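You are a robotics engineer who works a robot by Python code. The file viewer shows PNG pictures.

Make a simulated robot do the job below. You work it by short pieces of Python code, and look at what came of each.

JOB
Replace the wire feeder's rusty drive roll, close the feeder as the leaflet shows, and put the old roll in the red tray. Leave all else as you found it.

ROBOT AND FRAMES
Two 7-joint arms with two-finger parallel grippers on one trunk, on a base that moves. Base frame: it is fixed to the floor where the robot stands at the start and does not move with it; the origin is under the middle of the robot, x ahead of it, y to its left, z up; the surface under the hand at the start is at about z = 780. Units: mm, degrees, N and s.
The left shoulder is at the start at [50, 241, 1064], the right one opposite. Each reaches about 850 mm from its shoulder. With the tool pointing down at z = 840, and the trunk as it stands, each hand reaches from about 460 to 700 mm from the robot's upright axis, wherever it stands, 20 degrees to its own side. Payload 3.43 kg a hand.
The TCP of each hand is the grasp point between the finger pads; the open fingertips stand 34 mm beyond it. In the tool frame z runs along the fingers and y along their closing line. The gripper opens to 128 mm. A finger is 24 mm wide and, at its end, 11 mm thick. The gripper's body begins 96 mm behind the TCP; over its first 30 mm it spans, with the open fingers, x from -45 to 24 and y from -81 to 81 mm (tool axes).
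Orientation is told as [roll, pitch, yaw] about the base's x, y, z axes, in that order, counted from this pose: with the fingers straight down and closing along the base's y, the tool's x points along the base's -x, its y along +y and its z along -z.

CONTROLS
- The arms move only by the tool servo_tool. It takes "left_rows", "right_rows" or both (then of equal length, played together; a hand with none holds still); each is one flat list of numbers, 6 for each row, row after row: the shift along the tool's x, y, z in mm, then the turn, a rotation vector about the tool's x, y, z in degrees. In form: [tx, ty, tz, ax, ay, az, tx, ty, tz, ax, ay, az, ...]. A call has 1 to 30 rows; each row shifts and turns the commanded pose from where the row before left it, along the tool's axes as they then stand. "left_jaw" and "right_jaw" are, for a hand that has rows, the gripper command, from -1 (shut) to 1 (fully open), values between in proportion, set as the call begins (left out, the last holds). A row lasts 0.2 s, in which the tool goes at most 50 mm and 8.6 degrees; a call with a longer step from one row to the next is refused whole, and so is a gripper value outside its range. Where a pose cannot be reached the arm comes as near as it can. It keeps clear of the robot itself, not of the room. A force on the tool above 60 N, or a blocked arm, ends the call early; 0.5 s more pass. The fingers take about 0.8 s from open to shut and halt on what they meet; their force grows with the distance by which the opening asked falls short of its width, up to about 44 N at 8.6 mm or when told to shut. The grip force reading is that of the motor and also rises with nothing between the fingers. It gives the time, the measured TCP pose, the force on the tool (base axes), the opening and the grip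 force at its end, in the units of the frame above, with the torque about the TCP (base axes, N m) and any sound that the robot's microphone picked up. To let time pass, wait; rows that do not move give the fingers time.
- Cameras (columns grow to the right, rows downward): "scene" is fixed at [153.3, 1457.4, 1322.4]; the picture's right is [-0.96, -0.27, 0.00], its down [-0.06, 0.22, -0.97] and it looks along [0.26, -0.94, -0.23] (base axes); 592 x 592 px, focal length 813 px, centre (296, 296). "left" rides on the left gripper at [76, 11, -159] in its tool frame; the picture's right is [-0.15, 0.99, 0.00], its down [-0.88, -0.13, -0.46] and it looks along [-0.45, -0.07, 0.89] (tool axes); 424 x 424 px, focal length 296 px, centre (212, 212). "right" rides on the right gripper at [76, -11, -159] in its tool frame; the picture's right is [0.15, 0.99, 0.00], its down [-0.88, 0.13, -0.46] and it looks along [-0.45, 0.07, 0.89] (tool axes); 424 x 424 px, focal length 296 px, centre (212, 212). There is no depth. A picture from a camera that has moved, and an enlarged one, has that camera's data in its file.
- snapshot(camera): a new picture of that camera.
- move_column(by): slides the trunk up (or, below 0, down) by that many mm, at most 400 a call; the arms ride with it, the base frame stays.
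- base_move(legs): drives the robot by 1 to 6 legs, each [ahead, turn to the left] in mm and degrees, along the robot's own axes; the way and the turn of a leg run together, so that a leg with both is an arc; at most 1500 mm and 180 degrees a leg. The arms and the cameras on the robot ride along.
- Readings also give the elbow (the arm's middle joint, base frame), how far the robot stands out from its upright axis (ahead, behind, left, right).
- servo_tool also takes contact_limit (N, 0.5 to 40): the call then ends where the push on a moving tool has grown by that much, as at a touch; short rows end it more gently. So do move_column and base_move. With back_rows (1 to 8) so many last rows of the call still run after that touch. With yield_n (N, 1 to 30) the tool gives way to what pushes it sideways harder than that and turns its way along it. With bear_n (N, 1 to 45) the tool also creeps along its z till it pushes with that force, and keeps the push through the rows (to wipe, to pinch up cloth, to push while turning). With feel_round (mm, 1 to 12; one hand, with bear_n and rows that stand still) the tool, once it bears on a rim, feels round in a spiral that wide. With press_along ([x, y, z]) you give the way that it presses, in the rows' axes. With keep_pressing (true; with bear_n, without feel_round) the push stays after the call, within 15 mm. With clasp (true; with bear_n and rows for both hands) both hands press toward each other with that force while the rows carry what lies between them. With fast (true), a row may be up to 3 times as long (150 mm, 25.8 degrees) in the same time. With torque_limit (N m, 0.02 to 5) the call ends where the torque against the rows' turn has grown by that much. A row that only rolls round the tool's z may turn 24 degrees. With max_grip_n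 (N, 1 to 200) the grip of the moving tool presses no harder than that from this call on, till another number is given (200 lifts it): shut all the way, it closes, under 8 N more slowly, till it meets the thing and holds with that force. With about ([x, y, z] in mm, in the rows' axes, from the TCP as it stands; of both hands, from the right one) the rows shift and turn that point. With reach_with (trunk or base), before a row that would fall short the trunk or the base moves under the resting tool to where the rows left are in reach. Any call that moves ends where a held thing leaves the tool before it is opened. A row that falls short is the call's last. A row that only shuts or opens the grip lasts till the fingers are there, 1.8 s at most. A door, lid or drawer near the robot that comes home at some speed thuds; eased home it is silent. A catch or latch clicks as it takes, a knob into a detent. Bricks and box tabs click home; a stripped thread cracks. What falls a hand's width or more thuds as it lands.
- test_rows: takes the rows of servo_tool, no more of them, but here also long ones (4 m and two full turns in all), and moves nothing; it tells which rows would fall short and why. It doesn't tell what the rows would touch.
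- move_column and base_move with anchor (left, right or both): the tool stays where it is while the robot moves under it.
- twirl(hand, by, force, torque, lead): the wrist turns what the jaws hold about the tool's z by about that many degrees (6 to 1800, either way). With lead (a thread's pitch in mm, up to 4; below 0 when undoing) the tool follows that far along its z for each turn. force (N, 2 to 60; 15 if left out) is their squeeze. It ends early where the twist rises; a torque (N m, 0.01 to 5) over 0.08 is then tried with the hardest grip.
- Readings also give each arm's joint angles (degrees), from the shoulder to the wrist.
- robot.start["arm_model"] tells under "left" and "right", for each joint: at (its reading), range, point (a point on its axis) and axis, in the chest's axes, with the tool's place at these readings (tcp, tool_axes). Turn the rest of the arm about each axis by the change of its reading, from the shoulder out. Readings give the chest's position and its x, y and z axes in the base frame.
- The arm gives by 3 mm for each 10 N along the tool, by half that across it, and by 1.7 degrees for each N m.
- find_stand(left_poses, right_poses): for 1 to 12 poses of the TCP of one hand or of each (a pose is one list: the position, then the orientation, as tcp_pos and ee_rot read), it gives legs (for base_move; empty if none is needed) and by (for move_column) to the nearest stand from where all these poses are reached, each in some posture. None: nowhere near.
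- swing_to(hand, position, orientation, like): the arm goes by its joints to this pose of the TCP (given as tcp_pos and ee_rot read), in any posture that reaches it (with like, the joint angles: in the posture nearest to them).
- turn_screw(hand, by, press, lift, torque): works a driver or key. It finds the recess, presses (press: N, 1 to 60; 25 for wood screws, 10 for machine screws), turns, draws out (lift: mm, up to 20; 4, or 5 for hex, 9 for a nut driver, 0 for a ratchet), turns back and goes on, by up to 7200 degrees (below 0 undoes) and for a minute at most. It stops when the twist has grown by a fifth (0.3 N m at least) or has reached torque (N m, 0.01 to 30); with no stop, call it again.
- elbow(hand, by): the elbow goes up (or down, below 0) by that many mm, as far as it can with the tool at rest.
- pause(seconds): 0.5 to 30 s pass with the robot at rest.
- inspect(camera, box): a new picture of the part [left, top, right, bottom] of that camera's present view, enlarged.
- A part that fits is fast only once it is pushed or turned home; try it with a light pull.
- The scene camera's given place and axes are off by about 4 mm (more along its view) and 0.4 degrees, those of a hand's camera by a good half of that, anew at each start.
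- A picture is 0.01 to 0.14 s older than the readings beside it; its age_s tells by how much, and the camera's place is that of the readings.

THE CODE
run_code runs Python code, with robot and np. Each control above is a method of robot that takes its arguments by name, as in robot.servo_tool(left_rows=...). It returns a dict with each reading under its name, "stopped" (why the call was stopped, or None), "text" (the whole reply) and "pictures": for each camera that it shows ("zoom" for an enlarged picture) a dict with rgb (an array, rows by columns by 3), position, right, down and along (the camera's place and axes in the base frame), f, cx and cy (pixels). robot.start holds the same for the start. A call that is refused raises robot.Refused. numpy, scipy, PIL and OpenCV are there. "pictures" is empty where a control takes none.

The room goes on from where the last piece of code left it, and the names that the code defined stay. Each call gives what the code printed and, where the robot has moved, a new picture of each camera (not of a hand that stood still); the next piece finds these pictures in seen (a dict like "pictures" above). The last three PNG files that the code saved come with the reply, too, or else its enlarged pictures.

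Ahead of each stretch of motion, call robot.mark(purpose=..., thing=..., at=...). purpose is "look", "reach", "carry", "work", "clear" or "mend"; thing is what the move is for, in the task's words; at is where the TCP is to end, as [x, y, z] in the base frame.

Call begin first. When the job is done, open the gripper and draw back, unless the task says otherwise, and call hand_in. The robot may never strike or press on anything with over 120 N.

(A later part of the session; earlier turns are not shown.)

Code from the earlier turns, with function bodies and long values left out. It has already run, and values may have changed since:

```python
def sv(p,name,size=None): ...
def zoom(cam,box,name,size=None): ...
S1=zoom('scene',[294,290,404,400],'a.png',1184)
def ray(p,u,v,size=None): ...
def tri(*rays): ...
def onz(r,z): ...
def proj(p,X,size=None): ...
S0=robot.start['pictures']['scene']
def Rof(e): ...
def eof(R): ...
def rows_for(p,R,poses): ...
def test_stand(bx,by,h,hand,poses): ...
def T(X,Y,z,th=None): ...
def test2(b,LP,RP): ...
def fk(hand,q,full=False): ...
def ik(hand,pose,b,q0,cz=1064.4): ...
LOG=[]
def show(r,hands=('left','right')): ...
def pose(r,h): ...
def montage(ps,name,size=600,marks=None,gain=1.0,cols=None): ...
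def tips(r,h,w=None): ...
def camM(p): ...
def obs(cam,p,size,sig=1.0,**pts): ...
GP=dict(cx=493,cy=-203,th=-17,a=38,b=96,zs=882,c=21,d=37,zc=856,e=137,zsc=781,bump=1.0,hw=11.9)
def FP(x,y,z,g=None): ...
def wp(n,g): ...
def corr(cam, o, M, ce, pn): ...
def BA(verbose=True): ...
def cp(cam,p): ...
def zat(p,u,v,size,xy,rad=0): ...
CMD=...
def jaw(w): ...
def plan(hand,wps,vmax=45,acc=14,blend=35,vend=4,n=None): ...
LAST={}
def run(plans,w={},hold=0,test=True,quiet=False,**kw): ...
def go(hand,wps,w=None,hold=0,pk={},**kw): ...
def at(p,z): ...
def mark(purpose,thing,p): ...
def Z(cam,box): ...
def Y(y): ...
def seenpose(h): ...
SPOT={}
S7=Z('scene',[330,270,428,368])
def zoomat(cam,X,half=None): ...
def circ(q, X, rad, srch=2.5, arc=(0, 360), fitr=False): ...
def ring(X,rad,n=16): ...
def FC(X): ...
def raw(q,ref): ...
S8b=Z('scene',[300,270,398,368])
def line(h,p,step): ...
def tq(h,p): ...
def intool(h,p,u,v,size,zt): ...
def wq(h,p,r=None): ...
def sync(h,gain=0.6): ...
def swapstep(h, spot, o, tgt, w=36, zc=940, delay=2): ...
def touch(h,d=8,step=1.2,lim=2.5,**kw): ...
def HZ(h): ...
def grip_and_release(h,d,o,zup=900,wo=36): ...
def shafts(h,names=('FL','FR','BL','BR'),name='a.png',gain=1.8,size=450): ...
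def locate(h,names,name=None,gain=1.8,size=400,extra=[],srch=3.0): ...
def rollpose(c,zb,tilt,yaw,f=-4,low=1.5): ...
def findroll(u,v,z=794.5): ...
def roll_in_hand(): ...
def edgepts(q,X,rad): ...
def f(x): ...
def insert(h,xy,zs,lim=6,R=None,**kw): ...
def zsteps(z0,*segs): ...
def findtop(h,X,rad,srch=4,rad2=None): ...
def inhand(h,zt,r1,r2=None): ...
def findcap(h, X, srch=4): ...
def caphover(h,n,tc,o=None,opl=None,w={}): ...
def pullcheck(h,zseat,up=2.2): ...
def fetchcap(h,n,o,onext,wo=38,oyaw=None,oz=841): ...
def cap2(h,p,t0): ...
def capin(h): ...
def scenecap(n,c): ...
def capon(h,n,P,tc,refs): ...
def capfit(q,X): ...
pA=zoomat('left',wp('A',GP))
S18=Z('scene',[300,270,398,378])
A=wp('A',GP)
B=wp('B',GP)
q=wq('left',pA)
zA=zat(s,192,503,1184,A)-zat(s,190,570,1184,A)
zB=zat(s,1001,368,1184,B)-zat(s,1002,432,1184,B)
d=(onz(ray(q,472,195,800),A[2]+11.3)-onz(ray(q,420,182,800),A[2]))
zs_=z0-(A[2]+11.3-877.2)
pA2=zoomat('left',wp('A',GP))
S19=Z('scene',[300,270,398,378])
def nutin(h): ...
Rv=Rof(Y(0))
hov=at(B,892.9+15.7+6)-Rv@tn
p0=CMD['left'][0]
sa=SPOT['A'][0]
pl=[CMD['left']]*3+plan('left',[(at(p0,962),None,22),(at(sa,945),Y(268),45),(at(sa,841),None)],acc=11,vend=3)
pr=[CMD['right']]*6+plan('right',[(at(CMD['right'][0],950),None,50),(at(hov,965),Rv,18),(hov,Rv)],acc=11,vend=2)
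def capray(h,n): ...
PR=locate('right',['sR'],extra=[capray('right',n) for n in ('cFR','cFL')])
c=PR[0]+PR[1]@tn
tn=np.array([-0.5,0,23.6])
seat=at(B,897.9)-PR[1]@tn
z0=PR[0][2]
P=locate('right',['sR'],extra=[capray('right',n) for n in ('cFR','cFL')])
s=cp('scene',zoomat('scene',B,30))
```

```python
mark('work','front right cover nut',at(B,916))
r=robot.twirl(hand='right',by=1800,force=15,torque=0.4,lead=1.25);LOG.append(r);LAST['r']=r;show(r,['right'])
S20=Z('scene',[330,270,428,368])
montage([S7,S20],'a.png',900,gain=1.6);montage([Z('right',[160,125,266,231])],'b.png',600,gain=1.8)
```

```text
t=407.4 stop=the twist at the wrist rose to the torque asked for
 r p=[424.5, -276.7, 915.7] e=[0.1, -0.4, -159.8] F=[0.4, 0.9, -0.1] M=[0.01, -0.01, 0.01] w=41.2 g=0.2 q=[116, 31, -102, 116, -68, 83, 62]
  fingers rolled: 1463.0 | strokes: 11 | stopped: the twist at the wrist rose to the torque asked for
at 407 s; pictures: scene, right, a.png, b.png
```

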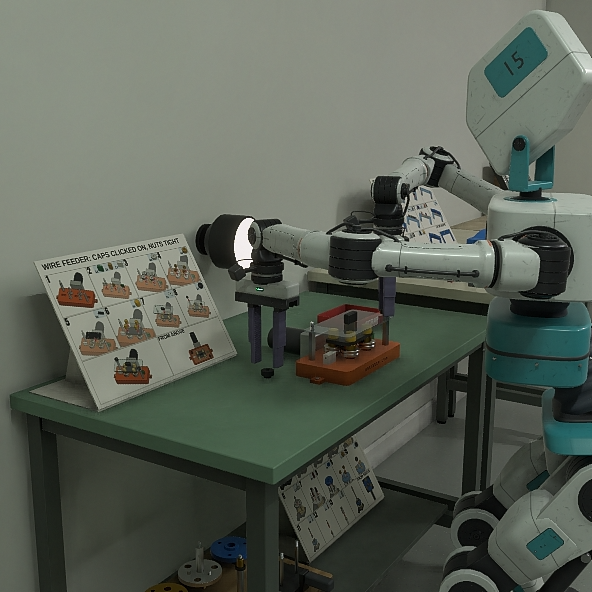

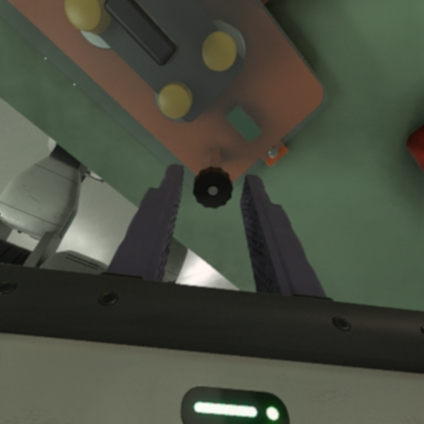

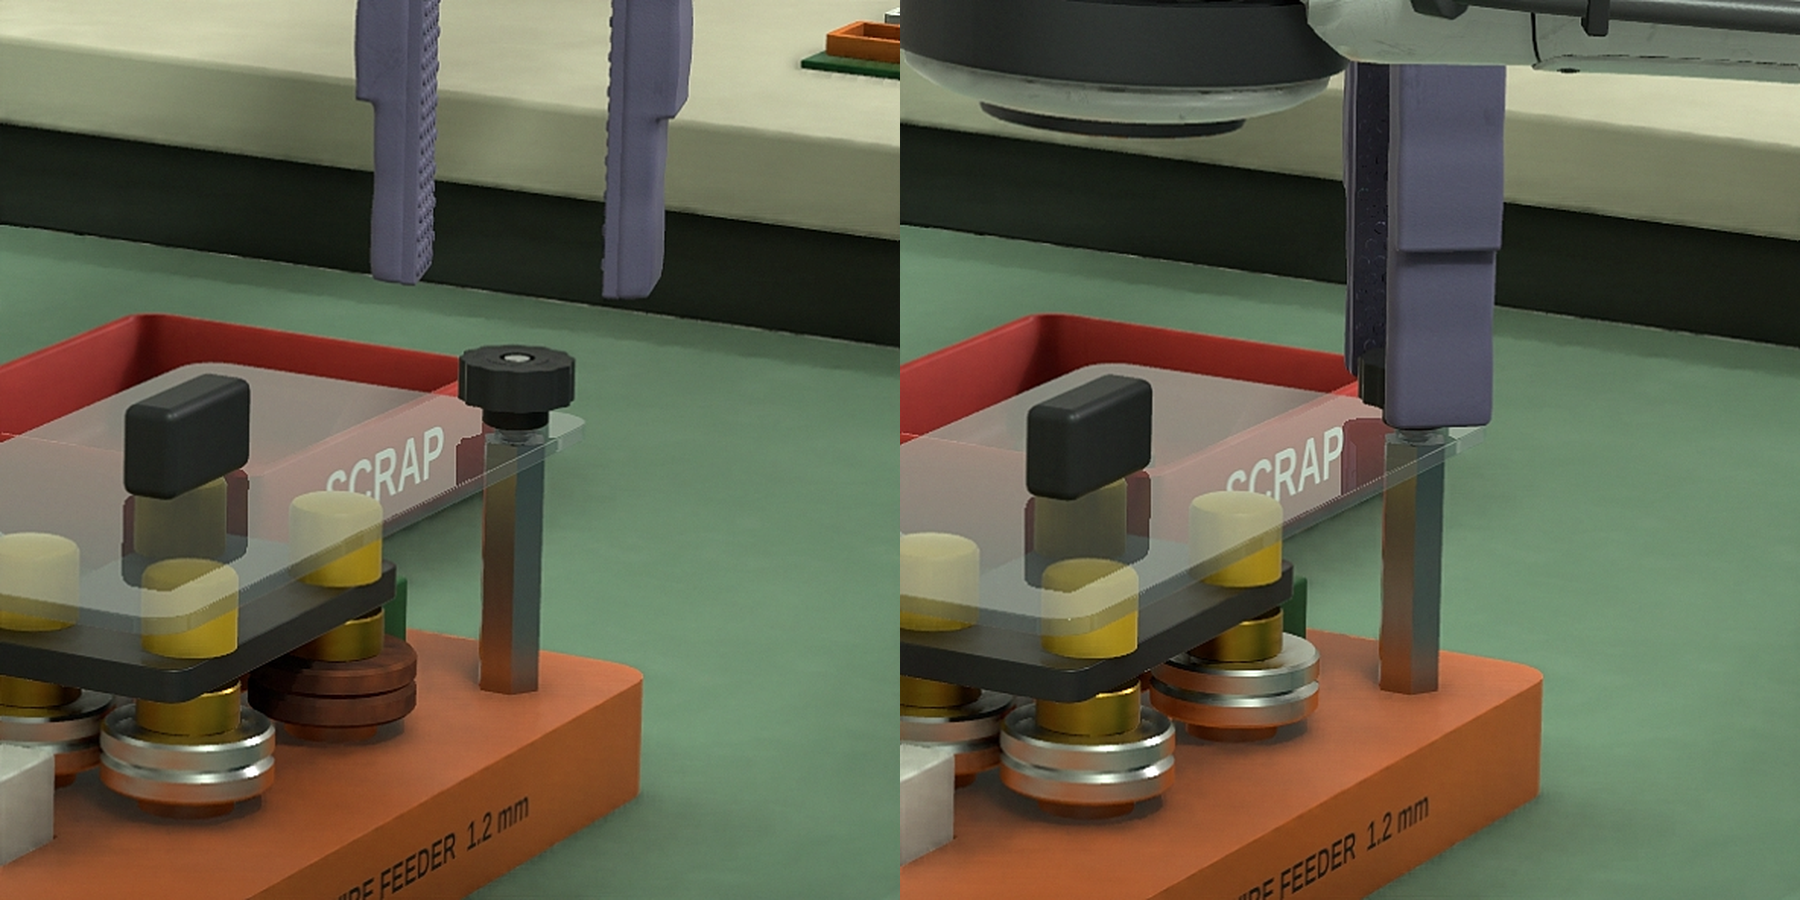

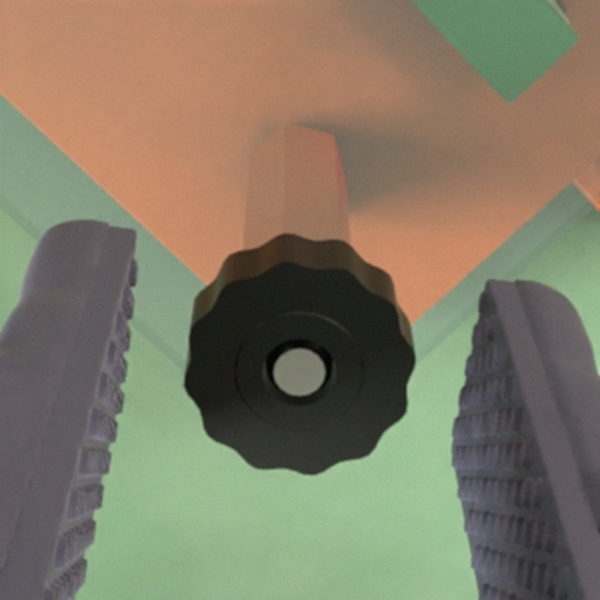

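```python
Xn,qn,mk,e=findtop('left',at(SPOT['A'][0],796.2),4.3,rad2=7.5)
montage([qn],'c.png',500,[mk],3);assert e<.12
CMD['left']=(pose(r,'left')[0],CMD['left'][1]);CMD['right']=pose(r,'right')
mark('reach','back left cover nut',at(Xn,818.8))
RW=FP(10,-270,1010)
pr=plan('right',[(at(CMD['right'][0],975),None,25),(RW,[0,0,-130])],acc=10,vend=5)
r=run({'left':plan('left',[(at(Xn,818.8),None)],acc=7,vend=2),'right':pr},quiet=True)
Xn,qn,mk,e=findtop('left',Xn,4.3,rad2=7.5);t=qn['R'].T@(Xn-qn['P']);print('nut in tool',t);assert e<.12 and np.hypot(*t[:2])<2.5
P,R=CMD['left']
r=run({'left':[(P+R@[t[0],t[1],0],R)]},{'left':0});assert 24<r['left_width']<29
tn,qn=nutin('left')
Rv=Rof(Y(268));hov=at(A,892.9+15.7+6)-Rv@tn
mark('carry','back left cover nut',at(A,921))
r=go('left',[(at(CMD['left'][0],955),None,40),(at(hov,962),Rv,15),(hov,Rv)],pk=dict(acc=11,vend=2))
tn,qn=nutin('left')
PL=locate('left',['sL'],extra=[capray('left',n) for n in ('cFL',)])
c=PL[0]+PL[1]@tn;print(FC(c),FC(A))
s=cp('scene',zoomat('scene',A,30));qa=Z('left',[160,110,266,216])
montage([s,qa],'a.png',900,[ring(c,4.3,8)+ring(c-[0,0,15.7],8,12)+[A],None],1.6)
```

```text
found [635.83 -72.94 796.2 ] 4.3 0.019 off [ 0.13 -1.54  0.  ]
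    [635.86 -72.89 796.2 ] 7.4 0.041
found [635.9  -72.83 796.2 ] 4.3 0.013 off [0.07 0.1  0.  ]
    [635.92 -72.77 796.2 ] 7.4 0.029
nut in tool [-0.76 -0.34 22.1 ]
left rows 1 read-cmd [-0.36  0.54  0.5 ] [-0.06 -0.19  0.03]
t=411.2 stop=None
 l p=[634.9, -73.0, 819.3] e=[0.2, 0.0, -108.8] F=[0.3, 0.2, -0.7] M=[-0.01, 0.02, 0.02] w=26.3 g=29.5 q=[91, 18, -94, 65, -88, 87, 118]
  left joints allow a turn about the tool's z of: [290.0, -50.0]
nut in hand [ 0.46 -0.03 22.5 ] 4.31 0.015
left rows 10 read-cmd [-0.06  0.46  1.7 ] [-0.06 -0.19  0.03]
t=413.5 stop=None
 l p=[553.7, -123.1, 938.8] e=[0.2, 0.0, -108.8] F=[0.8, 0.3, 0.0] M=[-0.02, 0.01, 0.0] w=26.4 g=29.1 q=[102, 19, -88, 83, -79, 98, 136]
  left joints allow a turn about the tool's z of: [300.0, -40.0]
nut in hand [ 0.49 -0.03 22.5 ] 4.34 0.024
cFL 0.151
locate left FC [ 42.76  92.36 936.59] e [  -0.11    0.09 -106.86] vs read [ 2.76 -0.59 -2.21] vs cmd [ 2.7  -0.13 -0.51] res [0.56 0.41]
[ 42.69  92.88 914.09] [ 40.13  92.16 892.85]
at 414 s; pictures: scene, right, left, c.png, a.png
```

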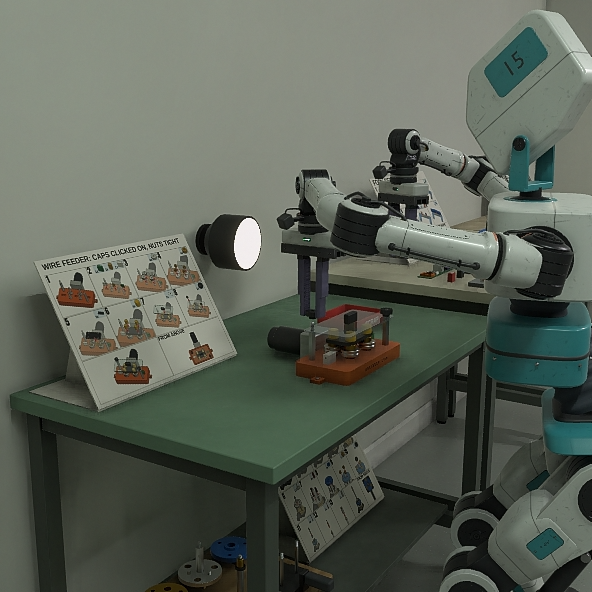

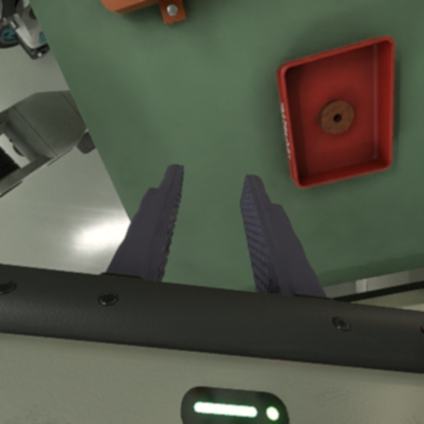

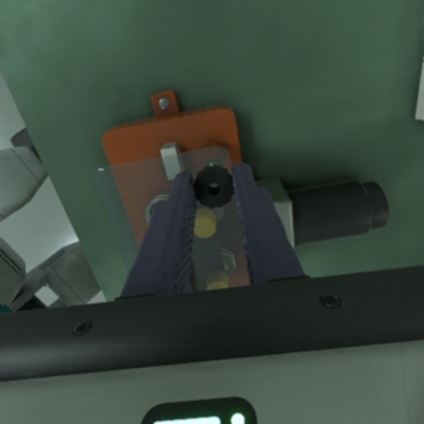

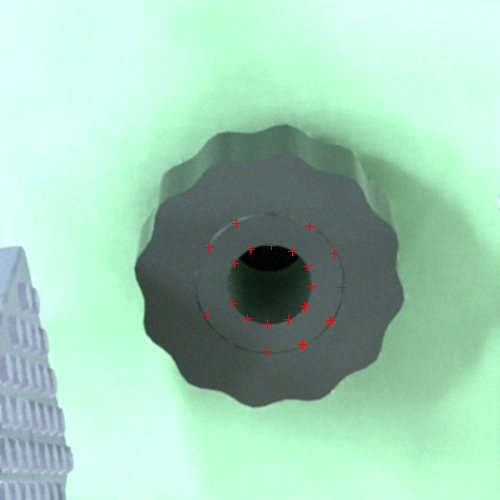

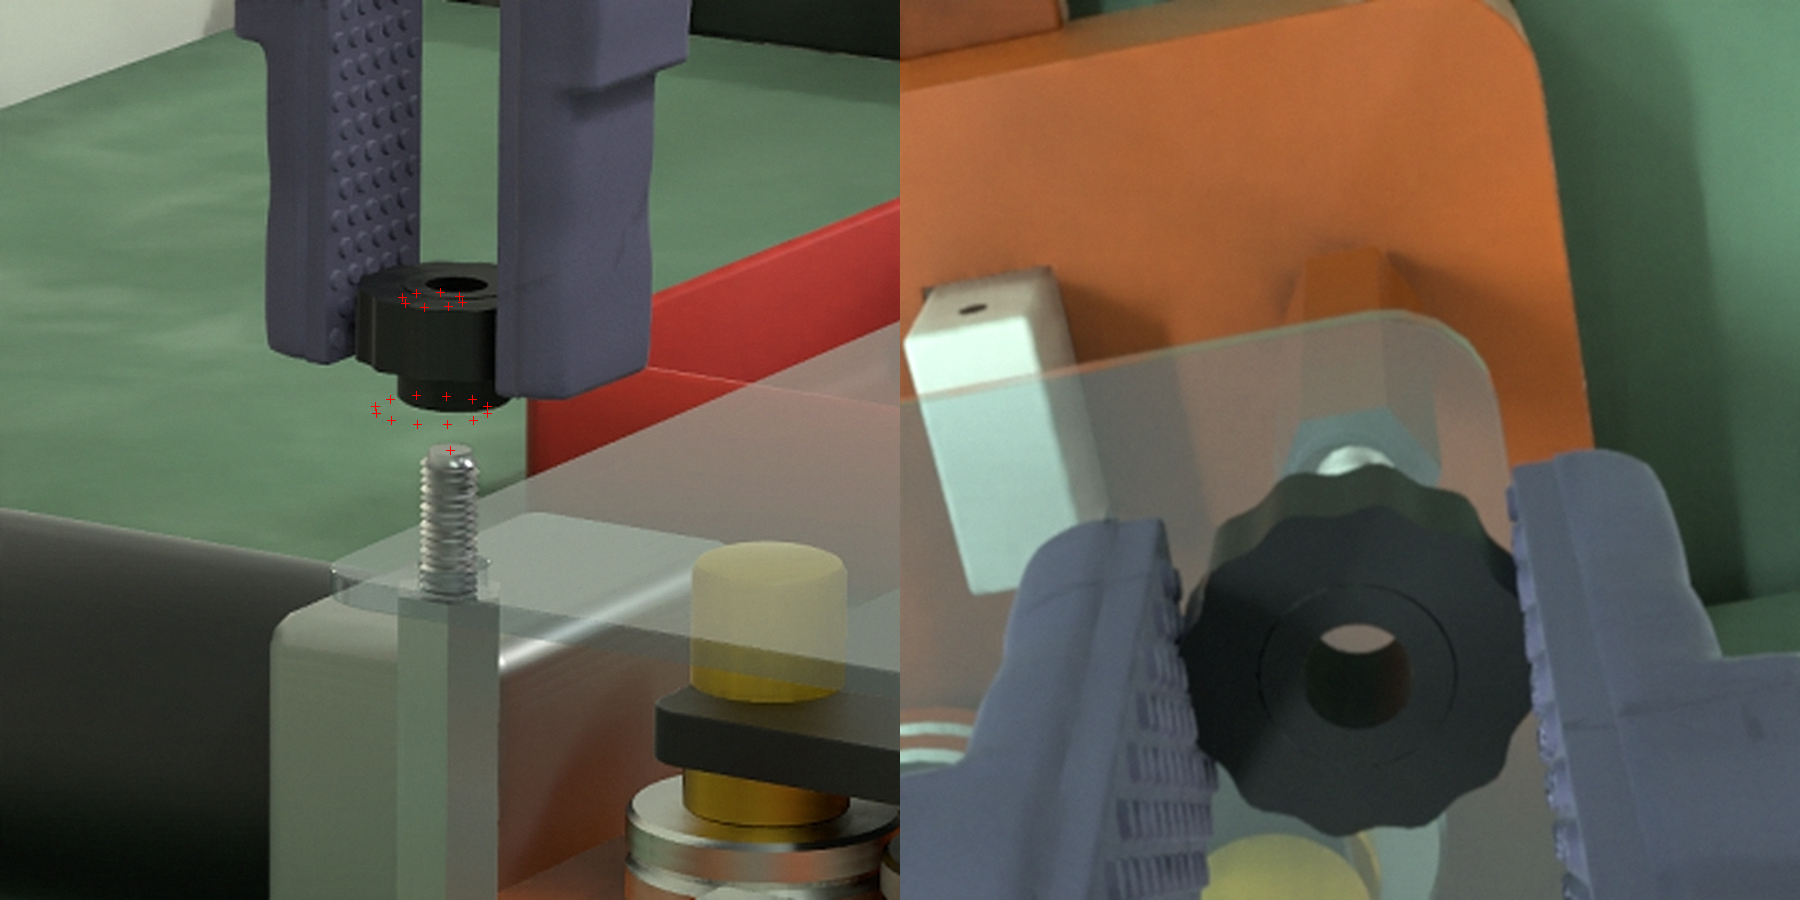

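```python
PL=locate('left',['sL'],'b.png',extra=[capray('left','cBL')])
o=PL[0]+PL[1]@qn['position'];d=PL[0]+PL[1]@tn-o
c,e=tri((o,d/np.linalg.norm(d)),ray(s,457,285,900));print(FC(c),e,FC(A),PL[1].T@(c-PL[0]))
q=tq('left',qa);hexp=[(1301-900,420),(1393-900,405),(1442-900,466)]
for uv in hexp:
    o_,d_=ray(q,*uv,900);X=onz((PL[0]+PL[1]@o_,PL[1]@d_),873);print(FC(X)-FC(A))
```

```text
cBL 0.022
locate left FC [ 40.3   91.44 939.8 ] e [   0.14   -0.01 -108.94] vs read [ 0.14 -0.76  1.  ] vs cmd [ 0.08 -0.3   2.7 ] res [0.12 0.11]
[ 40.03  91.25 916.15] [0.29, 0.29] [ 40.13  92.16 892.85] [-0.19 -0.32 23.65]
[ -3.36   7.45 -19.85]
[  5.17   7.27 -19.85]
[  8.59   0.74 -19.85]
at 414 s; pictures: b.png
```

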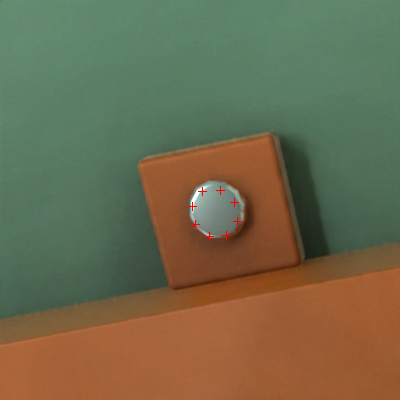

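```python
CMD['left']=(PL[0],CMD['left'][1]);z0=PL[0][2]
seat=at(PL[0]+FP(.5,1.0,0)-FP(0,0,0),897.9+23.65)
r=insert('left',seat,zsteps(z0-1.5,(z0-10,1.7),(seat[2]-7,1.6)),lim=5)
P=locate('left',['sL'],extra=[capray('left','cBL')])
s=zoomat('scene',A,30)
if r['stopped'] and r['left_tcp_pos'][2]<924:
    mark('work','back left cover nut',at(A,916))
    r=robot.twirl(hand='left',by=1800,force=15,torque=0.4,lead=1.25);LOG.append(r);LAST['r']=r;show(r,['left'])
montage([s,zoomat('scene',A,30),Z('left',[160,125,266,231])],'a.png',650,gain=1.7)
```

```text
insert left stopped in row 14 (left  of 16 [552.1, -123.1, 918.8] F [0.2, -0.7, 0.5] M [0.0, 0.05, -0.03] w 26.4 []
cBL 0.043
locate left FC [ 40.51  91.72 920.97] e [   0.17    0.   -108.96] vs read [ 2.01 -0.55  2.17] vs cmd [-0.49 -0.6   1.47] res [0.15 0.12]
t=484.1 stop=the twist at the wrist rose to the torque asked for
 l p=[553.4, -122.8, 914.1] e=[-0.4, -0.1, 136.8] F=[0.8, 0.3, 0.7] M=[0.0, -0.01, 0.01] w=41.1 g=0.1 q=[93, 18, -78, 84, -89, 103, 23]
  fingers rolled: 1493.0 | strokes: 11 | stopped: the twist at the wrist rose to the torque asked for
at 484 s; pictures: scene, left, a.png
```

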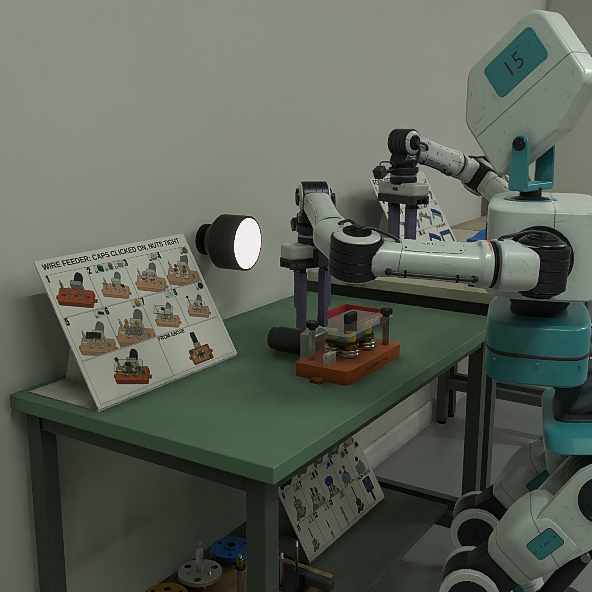

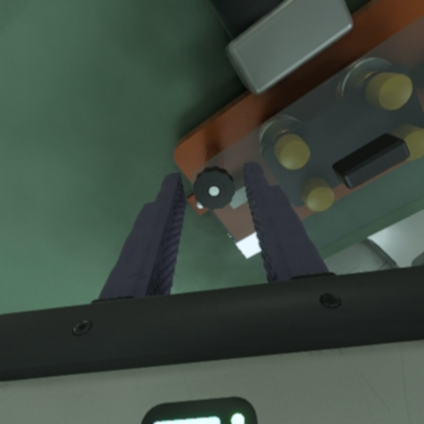

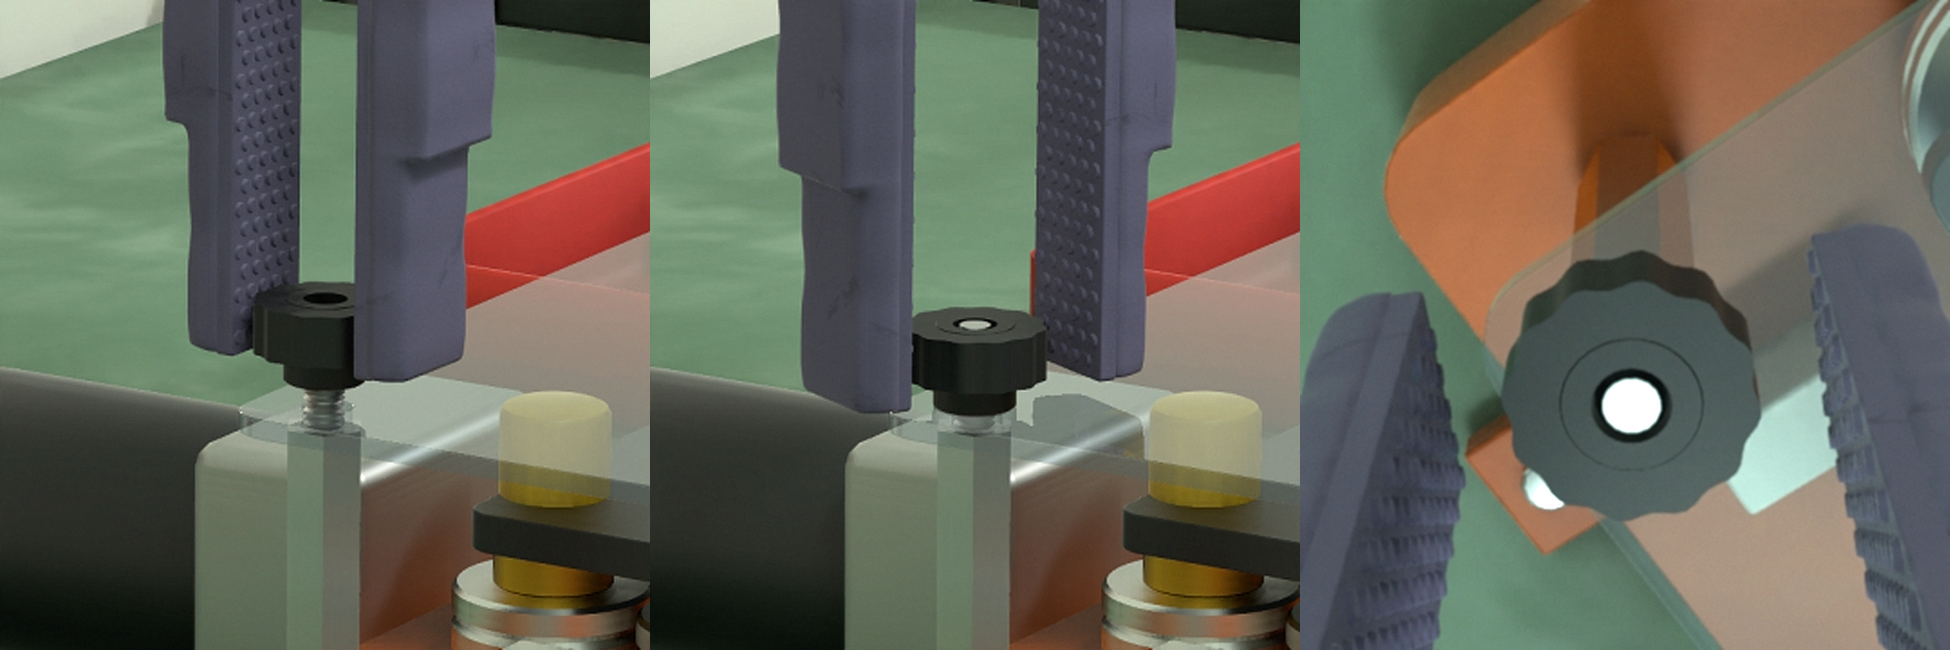

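```python
CMD['left']=pose(r,'left');LW=FP(0,210,1020)
mark('clear','wire feeder',LW)
r=go('left',[(at(CMD['left'][0],975),None,25),(LW,None)],w=90,pk=dict(acc=10,vend=5))
S21=Z('scene',[294,290,404,400]);montage([S1,S21],'a.png',950,gain=1.6)
montage([S0,robot.snapshot(camera='scene')['pictures']['scene']],'b.png',800,gain=1.3)
```

```text
left rows 9 read-cmd [ 0.11 -0.3  -0.2 ] [-0.14 -0.    0.  ]
t=486.1 stop=None
 l p=[549.7, 1.0, 1019.8] e=[-0.3, 0.0, 136.8] F=[-0.1, 0.1, 0.0] M=[0.02, -0.01, 0.04] w=89.4 g=0.1 q=[115, 35, -92, 85, -71, 104, 9]
  left joints allow a turn about the tool's z of: [180.0, -170.0]
at 486 s; pictures: scene, left, a.png, b.png
```

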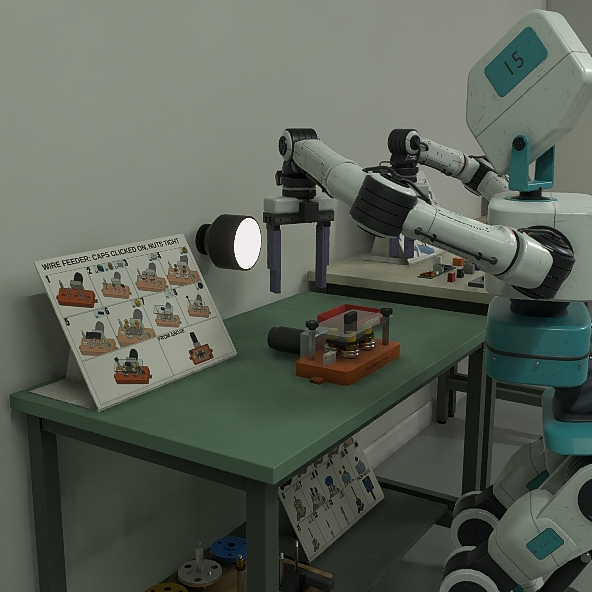

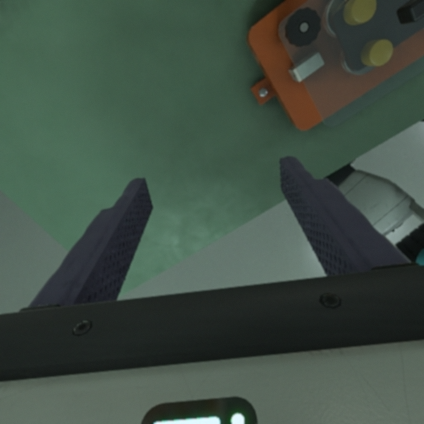

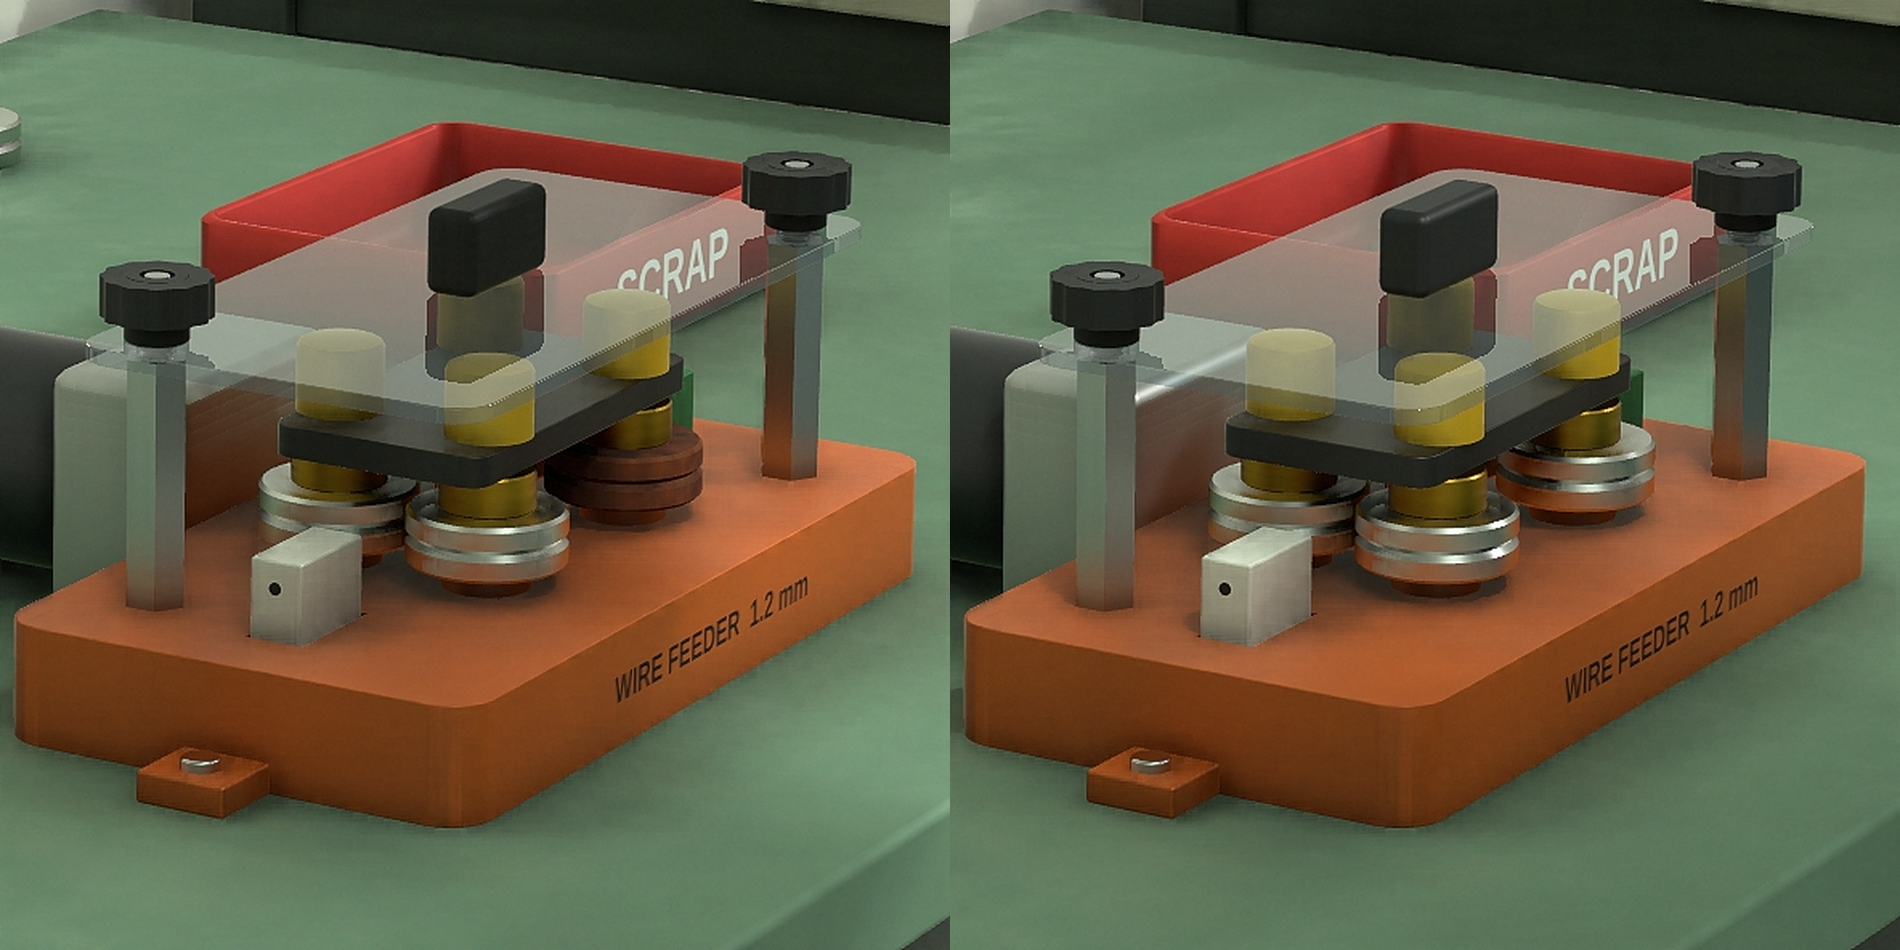

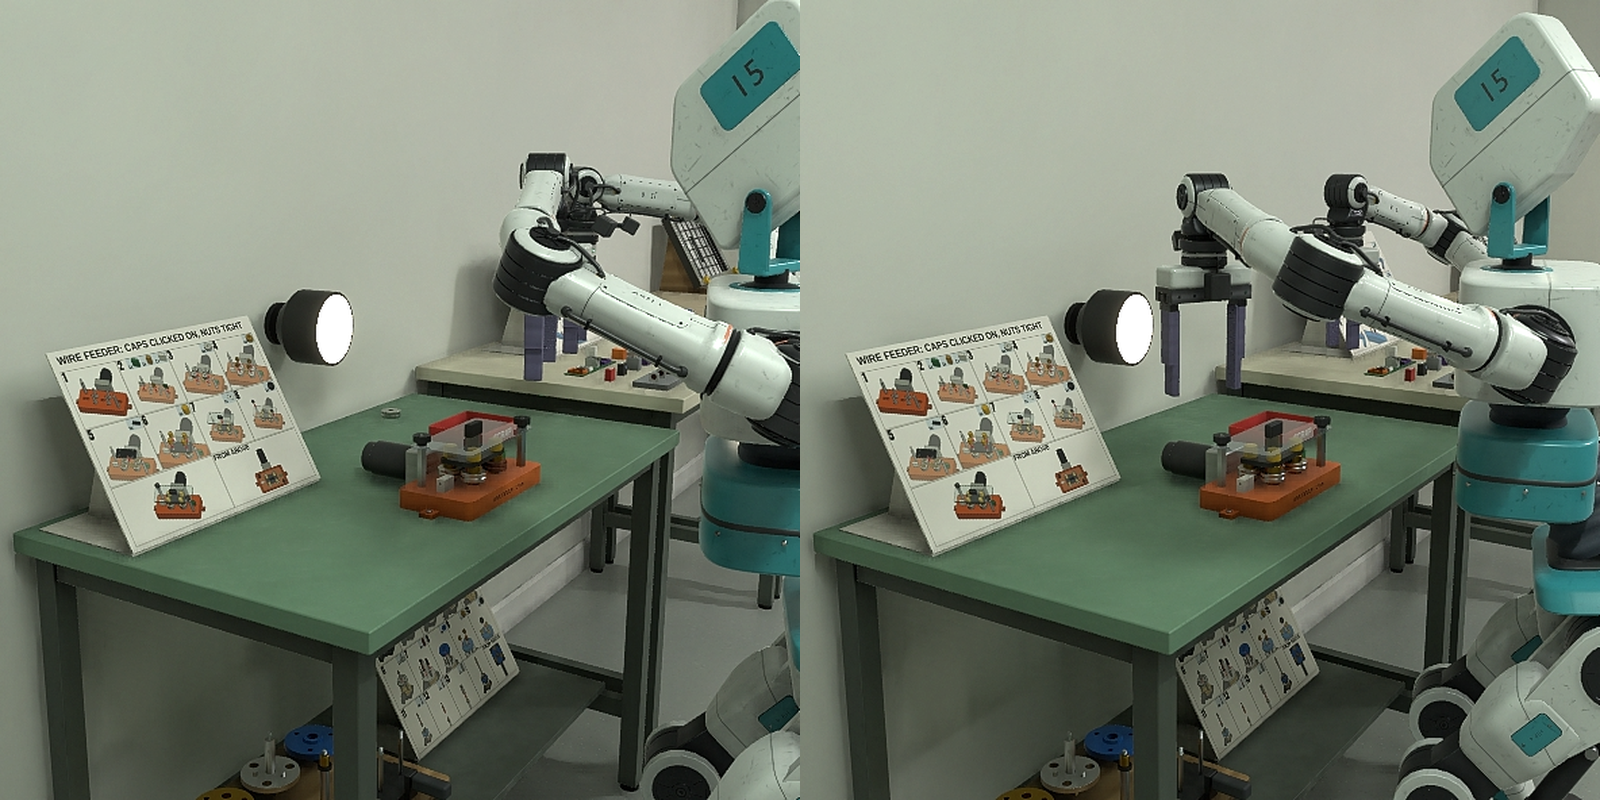

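Request:
hand_in()

```text
Handed in.
```

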